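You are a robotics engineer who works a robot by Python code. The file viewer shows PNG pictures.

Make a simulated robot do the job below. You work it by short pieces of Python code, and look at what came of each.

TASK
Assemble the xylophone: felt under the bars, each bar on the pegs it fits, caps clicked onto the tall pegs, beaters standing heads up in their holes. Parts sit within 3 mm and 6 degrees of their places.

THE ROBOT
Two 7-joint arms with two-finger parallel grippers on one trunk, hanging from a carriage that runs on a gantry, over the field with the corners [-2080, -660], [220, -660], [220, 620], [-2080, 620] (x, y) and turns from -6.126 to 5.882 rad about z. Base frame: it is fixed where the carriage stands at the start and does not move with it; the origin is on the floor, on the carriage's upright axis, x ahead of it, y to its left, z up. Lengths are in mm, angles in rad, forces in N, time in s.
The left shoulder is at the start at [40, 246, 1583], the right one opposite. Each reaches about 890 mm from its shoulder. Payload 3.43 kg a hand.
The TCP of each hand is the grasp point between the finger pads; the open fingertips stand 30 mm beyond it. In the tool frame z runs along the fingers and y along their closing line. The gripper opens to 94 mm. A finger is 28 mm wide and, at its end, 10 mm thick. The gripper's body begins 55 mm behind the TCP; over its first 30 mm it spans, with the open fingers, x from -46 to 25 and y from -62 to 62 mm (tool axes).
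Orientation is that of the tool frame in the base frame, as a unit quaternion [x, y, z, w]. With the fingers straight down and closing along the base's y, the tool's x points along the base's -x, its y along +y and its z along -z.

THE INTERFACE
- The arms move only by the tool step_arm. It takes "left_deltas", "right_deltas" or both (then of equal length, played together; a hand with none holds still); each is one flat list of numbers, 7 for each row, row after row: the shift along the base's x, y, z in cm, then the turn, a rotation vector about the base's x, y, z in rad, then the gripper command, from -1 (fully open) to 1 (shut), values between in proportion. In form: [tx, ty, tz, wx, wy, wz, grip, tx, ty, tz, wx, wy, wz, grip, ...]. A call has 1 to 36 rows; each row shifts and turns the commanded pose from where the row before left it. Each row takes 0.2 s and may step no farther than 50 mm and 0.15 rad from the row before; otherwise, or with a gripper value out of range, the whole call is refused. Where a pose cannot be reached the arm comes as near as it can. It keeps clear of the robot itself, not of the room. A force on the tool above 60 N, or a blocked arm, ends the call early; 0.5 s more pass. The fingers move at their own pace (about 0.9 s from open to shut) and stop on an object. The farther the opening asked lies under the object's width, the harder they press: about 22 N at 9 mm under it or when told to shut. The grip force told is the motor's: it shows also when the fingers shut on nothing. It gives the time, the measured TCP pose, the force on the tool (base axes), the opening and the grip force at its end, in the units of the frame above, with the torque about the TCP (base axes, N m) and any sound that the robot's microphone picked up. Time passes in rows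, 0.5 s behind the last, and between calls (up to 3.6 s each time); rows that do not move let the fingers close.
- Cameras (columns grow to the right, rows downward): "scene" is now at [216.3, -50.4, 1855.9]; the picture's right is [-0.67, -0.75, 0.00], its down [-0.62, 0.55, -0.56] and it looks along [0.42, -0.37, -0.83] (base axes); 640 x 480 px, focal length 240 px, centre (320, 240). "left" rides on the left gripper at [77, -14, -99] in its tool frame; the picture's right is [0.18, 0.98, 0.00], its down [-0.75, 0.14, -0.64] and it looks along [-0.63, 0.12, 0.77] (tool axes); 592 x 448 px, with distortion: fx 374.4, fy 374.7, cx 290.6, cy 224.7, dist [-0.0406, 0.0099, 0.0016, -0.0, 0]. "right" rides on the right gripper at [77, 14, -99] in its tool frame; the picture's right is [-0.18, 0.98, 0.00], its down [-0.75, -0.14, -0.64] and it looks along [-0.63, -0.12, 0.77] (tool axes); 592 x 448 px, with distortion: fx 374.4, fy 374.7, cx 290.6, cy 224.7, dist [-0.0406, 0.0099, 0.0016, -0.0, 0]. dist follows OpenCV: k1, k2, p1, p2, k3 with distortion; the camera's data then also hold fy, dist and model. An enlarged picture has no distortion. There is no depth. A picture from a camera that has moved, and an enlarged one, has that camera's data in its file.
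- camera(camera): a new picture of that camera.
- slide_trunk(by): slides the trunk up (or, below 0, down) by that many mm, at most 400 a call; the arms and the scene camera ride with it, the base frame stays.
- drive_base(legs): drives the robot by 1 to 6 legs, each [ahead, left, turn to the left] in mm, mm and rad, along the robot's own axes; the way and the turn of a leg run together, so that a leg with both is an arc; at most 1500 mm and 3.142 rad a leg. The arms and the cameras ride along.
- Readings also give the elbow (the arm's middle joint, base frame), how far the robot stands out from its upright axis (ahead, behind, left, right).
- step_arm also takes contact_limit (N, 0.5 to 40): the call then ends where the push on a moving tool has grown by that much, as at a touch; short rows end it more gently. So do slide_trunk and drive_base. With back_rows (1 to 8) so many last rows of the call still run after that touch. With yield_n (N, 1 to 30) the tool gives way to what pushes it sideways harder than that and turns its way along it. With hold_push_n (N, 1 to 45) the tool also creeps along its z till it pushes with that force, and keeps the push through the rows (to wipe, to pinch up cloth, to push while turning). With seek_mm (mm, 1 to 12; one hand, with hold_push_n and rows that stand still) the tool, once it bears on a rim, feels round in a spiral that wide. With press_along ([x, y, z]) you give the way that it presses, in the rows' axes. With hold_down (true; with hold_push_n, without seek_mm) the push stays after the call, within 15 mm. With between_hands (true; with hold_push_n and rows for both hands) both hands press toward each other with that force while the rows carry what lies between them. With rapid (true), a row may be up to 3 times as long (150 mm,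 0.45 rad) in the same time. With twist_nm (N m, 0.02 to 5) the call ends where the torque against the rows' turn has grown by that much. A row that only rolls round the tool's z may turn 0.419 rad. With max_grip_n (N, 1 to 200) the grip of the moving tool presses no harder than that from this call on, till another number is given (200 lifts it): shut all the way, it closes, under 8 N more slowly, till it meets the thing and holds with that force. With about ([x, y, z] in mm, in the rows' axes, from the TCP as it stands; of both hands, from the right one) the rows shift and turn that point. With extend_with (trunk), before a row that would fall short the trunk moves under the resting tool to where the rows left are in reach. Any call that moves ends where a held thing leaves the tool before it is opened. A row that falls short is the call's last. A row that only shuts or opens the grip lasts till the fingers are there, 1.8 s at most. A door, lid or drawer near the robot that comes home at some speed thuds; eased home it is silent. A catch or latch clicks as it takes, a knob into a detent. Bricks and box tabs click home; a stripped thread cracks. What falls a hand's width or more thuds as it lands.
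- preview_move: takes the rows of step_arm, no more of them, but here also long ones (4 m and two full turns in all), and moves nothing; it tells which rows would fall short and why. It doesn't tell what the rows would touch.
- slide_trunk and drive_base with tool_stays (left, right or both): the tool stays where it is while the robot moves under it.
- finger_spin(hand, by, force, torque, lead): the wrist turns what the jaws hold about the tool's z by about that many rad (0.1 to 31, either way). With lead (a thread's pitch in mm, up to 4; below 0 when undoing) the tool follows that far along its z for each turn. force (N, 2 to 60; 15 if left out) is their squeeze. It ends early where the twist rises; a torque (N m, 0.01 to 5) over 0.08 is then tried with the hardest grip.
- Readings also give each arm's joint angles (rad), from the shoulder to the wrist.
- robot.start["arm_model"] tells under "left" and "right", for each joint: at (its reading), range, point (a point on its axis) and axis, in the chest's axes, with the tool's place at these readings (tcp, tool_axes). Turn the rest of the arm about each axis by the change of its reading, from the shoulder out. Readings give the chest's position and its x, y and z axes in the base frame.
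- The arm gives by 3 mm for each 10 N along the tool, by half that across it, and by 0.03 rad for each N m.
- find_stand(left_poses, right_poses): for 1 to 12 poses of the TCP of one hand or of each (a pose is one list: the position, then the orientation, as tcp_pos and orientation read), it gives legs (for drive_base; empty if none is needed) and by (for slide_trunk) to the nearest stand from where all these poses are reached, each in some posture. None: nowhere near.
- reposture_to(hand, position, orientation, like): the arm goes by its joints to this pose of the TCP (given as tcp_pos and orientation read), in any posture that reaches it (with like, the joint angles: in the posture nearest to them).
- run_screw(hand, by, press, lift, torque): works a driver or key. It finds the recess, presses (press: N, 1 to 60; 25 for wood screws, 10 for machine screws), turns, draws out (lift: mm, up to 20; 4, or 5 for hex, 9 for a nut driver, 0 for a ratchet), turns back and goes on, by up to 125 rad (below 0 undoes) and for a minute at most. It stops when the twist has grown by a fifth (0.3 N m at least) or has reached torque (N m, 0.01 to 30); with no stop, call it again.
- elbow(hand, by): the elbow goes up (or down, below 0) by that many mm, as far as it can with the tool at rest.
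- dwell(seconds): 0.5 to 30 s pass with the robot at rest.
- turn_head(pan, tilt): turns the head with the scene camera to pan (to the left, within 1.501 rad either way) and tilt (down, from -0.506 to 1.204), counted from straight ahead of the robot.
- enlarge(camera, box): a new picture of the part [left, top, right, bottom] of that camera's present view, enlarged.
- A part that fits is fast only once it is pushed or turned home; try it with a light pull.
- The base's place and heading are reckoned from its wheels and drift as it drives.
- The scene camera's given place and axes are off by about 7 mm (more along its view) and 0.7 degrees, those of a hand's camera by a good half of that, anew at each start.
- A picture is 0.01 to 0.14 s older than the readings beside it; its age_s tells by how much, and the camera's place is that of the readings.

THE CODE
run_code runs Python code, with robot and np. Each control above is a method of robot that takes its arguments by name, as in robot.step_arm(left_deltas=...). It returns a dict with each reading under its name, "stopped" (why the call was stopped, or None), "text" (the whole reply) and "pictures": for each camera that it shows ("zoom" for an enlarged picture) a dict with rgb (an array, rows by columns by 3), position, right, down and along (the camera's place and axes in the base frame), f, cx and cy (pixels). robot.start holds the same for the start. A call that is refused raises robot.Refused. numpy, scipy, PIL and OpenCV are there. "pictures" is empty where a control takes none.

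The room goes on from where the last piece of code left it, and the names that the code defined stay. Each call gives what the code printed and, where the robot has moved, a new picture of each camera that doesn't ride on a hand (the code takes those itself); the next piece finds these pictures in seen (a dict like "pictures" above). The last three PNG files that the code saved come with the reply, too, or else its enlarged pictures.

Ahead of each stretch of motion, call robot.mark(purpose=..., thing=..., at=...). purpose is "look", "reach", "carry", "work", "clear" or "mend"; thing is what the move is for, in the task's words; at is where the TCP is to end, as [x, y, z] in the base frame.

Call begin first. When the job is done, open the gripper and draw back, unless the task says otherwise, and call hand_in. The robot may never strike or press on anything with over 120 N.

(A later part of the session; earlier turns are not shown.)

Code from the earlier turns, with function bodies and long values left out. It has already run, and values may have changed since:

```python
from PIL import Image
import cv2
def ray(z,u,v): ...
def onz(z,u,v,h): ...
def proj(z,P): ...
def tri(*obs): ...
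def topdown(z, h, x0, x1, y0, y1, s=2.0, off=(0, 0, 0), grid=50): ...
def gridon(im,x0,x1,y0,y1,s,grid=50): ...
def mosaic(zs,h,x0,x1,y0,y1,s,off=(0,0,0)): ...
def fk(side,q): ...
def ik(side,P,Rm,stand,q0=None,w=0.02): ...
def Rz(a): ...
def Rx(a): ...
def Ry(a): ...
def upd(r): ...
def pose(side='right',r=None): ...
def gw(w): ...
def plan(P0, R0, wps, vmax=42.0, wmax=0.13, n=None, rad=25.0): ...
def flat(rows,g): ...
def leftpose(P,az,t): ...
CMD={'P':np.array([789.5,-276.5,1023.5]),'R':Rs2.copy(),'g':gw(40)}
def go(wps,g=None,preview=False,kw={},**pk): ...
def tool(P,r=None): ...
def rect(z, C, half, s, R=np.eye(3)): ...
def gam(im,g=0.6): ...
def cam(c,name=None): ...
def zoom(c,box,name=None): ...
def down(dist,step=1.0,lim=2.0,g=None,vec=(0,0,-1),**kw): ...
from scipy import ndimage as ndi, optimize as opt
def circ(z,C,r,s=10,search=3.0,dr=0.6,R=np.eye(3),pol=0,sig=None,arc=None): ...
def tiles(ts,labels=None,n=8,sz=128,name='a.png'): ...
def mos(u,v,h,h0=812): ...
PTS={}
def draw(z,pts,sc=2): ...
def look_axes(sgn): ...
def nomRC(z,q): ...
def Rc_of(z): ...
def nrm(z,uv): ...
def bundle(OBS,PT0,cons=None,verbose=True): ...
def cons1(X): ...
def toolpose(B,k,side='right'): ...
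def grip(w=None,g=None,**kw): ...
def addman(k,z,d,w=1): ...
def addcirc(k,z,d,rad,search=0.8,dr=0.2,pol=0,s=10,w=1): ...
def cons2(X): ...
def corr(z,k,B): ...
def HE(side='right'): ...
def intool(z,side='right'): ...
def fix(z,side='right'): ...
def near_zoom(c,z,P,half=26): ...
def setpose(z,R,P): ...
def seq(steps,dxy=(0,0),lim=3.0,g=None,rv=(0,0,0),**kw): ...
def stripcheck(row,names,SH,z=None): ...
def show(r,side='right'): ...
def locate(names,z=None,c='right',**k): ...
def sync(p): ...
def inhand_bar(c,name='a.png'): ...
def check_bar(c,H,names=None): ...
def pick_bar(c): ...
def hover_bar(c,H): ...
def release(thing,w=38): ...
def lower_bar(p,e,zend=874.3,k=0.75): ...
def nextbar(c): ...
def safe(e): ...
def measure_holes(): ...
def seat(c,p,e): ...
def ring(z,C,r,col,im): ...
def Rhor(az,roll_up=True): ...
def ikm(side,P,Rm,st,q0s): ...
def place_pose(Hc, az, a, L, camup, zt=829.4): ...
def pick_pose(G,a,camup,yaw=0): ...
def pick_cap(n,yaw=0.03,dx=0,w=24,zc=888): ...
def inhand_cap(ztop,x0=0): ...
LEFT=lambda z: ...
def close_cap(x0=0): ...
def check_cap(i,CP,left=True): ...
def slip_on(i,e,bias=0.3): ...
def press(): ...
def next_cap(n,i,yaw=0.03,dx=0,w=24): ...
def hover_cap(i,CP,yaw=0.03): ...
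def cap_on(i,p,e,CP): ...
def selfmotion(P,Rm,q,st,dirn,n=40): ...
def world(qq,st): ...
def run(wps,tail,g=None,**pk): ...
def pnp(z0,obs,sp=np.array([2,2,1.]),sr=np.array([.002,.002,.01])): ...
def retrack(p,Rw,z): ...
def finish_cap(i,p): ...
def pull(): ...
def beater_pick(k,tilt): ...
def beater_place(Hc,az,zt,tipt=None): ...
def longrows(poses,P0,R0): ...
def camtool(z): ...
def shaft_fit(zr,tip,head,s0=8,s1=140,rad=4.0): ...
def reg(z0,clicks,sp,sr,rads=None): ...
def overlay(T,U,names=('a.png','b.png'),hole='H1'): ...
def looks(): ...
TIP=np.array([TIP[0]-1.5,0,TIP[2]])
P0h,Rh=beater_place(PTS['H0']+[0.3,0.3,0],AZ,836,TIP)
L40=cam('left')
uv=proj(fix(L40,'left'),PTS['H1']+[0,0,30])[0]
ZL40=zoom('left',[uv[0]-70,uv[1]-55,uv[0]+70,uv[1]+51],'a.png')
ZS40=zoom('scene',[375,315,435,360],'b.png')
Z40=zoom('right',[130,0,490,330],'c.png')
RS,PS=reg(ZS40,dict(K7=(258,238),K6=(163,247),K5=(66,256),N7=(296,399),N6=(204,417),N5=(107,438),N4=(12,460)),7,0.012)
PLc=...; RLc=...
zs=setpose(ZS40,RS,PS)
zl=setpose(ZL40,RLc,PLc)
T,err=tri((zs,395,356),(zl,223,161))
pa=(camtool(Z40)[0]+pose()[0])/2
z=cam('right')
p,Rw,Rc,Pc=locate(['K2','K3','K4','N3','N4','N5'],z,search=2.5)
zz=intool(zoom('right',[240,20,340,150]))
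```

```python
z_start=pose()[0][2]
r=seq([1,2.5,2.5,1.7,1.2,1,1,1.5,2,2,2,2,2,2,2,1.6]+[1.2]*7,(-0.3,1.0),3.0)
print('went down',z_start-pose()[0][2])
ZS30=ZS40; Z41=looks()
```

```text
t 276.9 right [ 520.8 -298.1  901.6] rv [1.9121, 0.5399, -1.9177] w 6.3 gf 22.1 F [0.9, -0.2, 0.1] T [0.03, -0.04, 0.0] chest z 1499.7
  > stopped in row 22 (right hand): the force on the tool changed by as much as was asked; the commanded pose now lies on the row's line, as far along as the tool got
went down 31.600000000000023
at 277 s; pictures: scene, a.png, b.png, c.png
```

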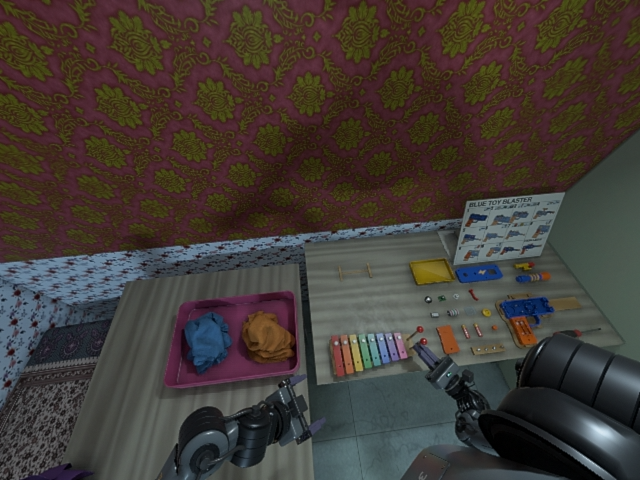

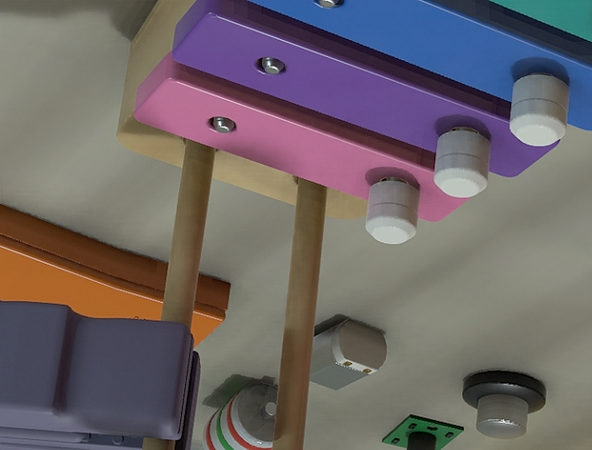

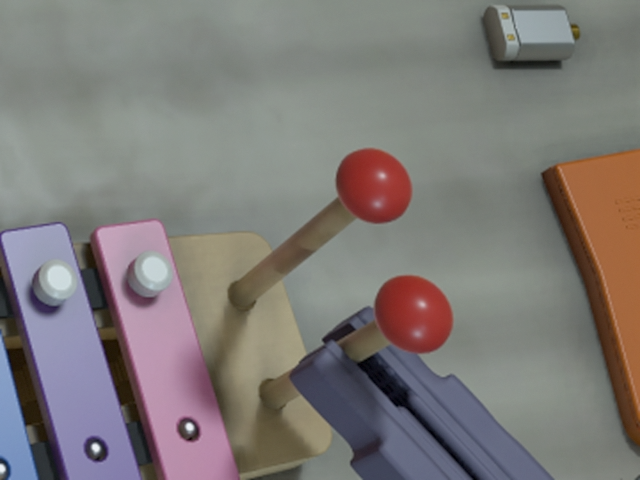

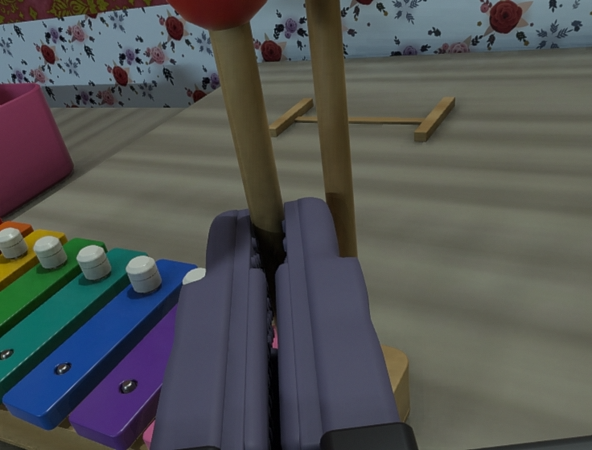

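```python
CMD['P']=pose()[0].copy()
back=CMD['P']-Rh[:,2]*40; end=CMD['P']-Rh[:,2]*75+[0,0,45]
robot.mark(purpose='clear',thing='second beater',at=end.tolist())
wps=[(back,None),(end,None)]
rows=plan(CMD['P'],CMD['R'],wps,vmax=25,rad=15)
pv=robot.preview_move(right_deltas=flat(rows,-1))['text']; print(pv,len(rows))
assert 'every row' in pv
r=grip(w=28)
g=np.r_[[gw(28)]*2,[-1]*(len(rows)-2)]
r=go(wps,g=g,vmax=25,rad=15)
R50=cam('right','a.png'); ZL50=zoom('left',[190,0,450,245],'b.png'); ZS50=zoom('scene',[320,305,445,390],'c.png')
```

```text
every row is in reach 6
t 277.8 right [ 520.4 -298.   901.6] rv [1.9157, 0.5345, -1.9185] w 28.4 gf 0.1 F [-0.9, -0.2, 0.2] T [0.0, 0.04, 0.0] chest z 1499.8
t 279.5 right [ 456.2 -335.2  944.4] rv [1.9064, 0.5399, -1.9233] w 94.0 gf 0.0 F [0.4, 0.1, 0.2] T [0.01, -0.02, -0.05] chest z 1499.8
   cmd [ 456.86 -337.3   946.6 ] [1.9105, 0.5391, -1.9105] 6 rows
at 279 s; pictures: scene, a.png, b.png, c.png
```

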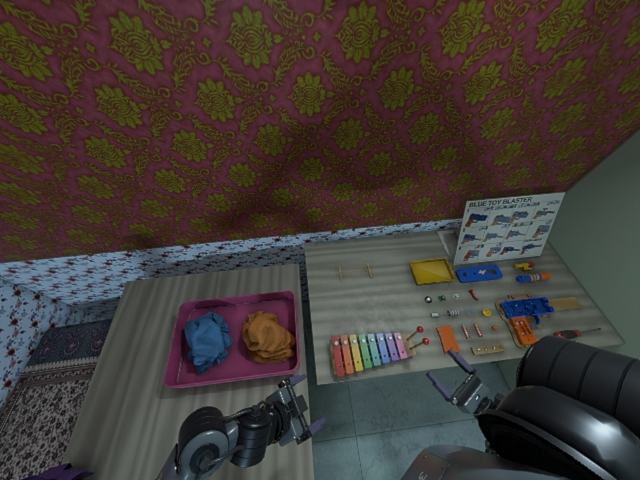

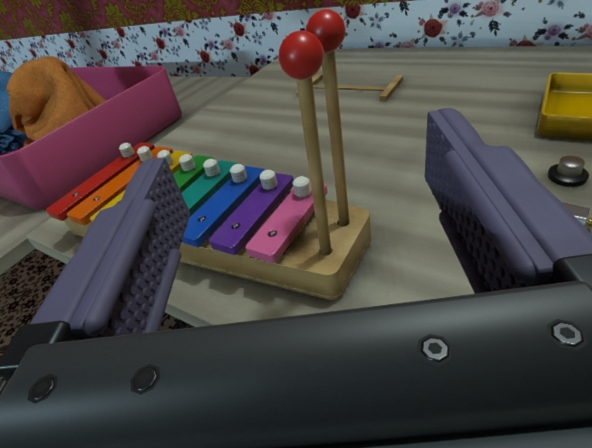

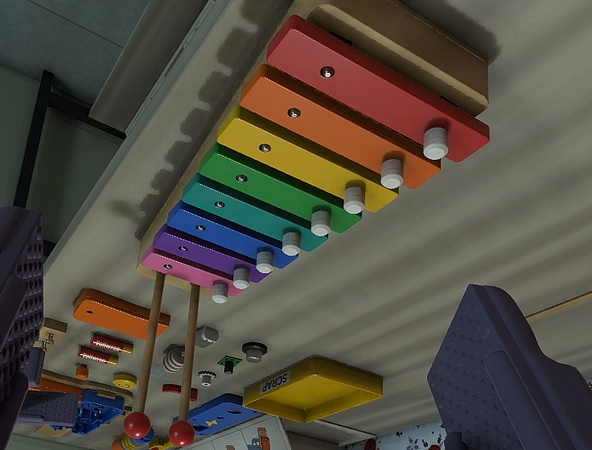

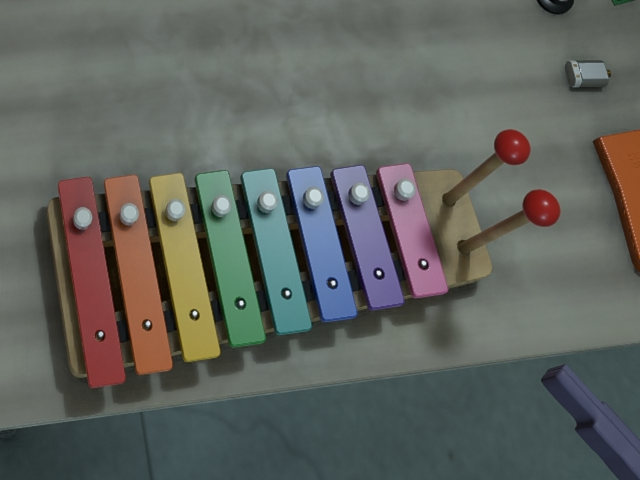

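```python
zr=fix(R50); zl=setpose(ZL50,RLc,PLc); zs=setpose(ZS50,RS,PS)
for n,h,a,b,c in [('near','H0',(302,56),(137,425),(541,208)),('far','H1',(326,31),(181,433),(512,147))]:
    P,err=tri((zr,*a),(zl,*b),(zs,*c)); d=P-PTS[h]; print(n,P,err,'lean deg',np.degrees(np.arctan2(np.hypot(*d[:2]),d[2])).round(1))
ZK=zoom('left',[270,40,420,145]); zk=setpose(ZK,RLc,PLc); im=gam(ZK['rgb'],.75).copy()
for i in range(8): ring(zk,PTS['K%d'%i],4.65,(255,0,0),im)
Image.fromarray(cv2.resize(im,None,fx=1.6,fy=1.6)).save('a.png')
ZF=zoom('right',[150,150,380,310],'b.png'); ZA=zoom('scene',[295,165,630,400],'c.png')
```

```text
near [ 541.48 -292.25  964.42] [1.0, 0.6, 0.7] lean deg 2.4
far [ 578.3  -286.84  964.54] [1.5, 1.2, 0.4] lean deg 2.4
at 279 s; pictures: a.png, b.png, c.png
```

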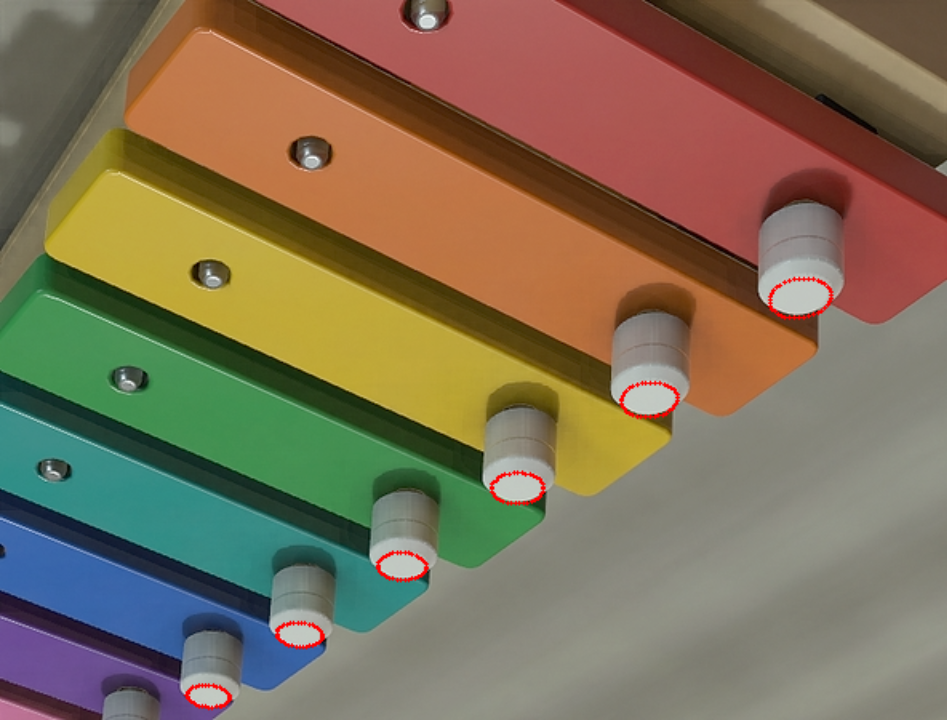

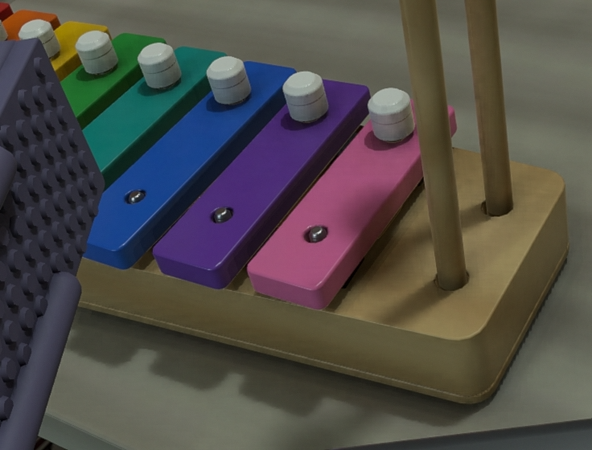

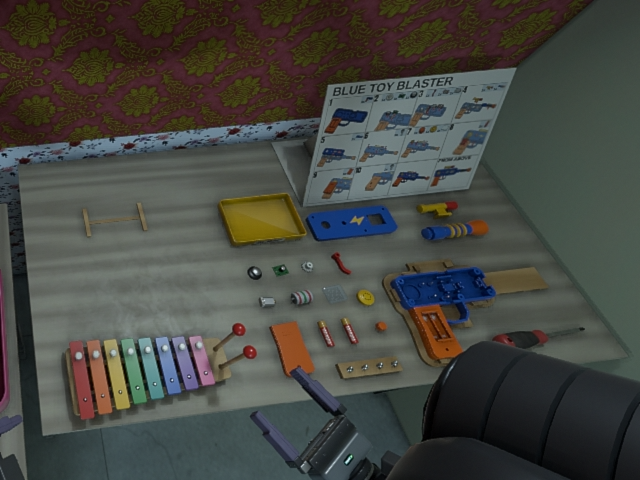

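Request:
hand_in()

```text
Handed in.
```

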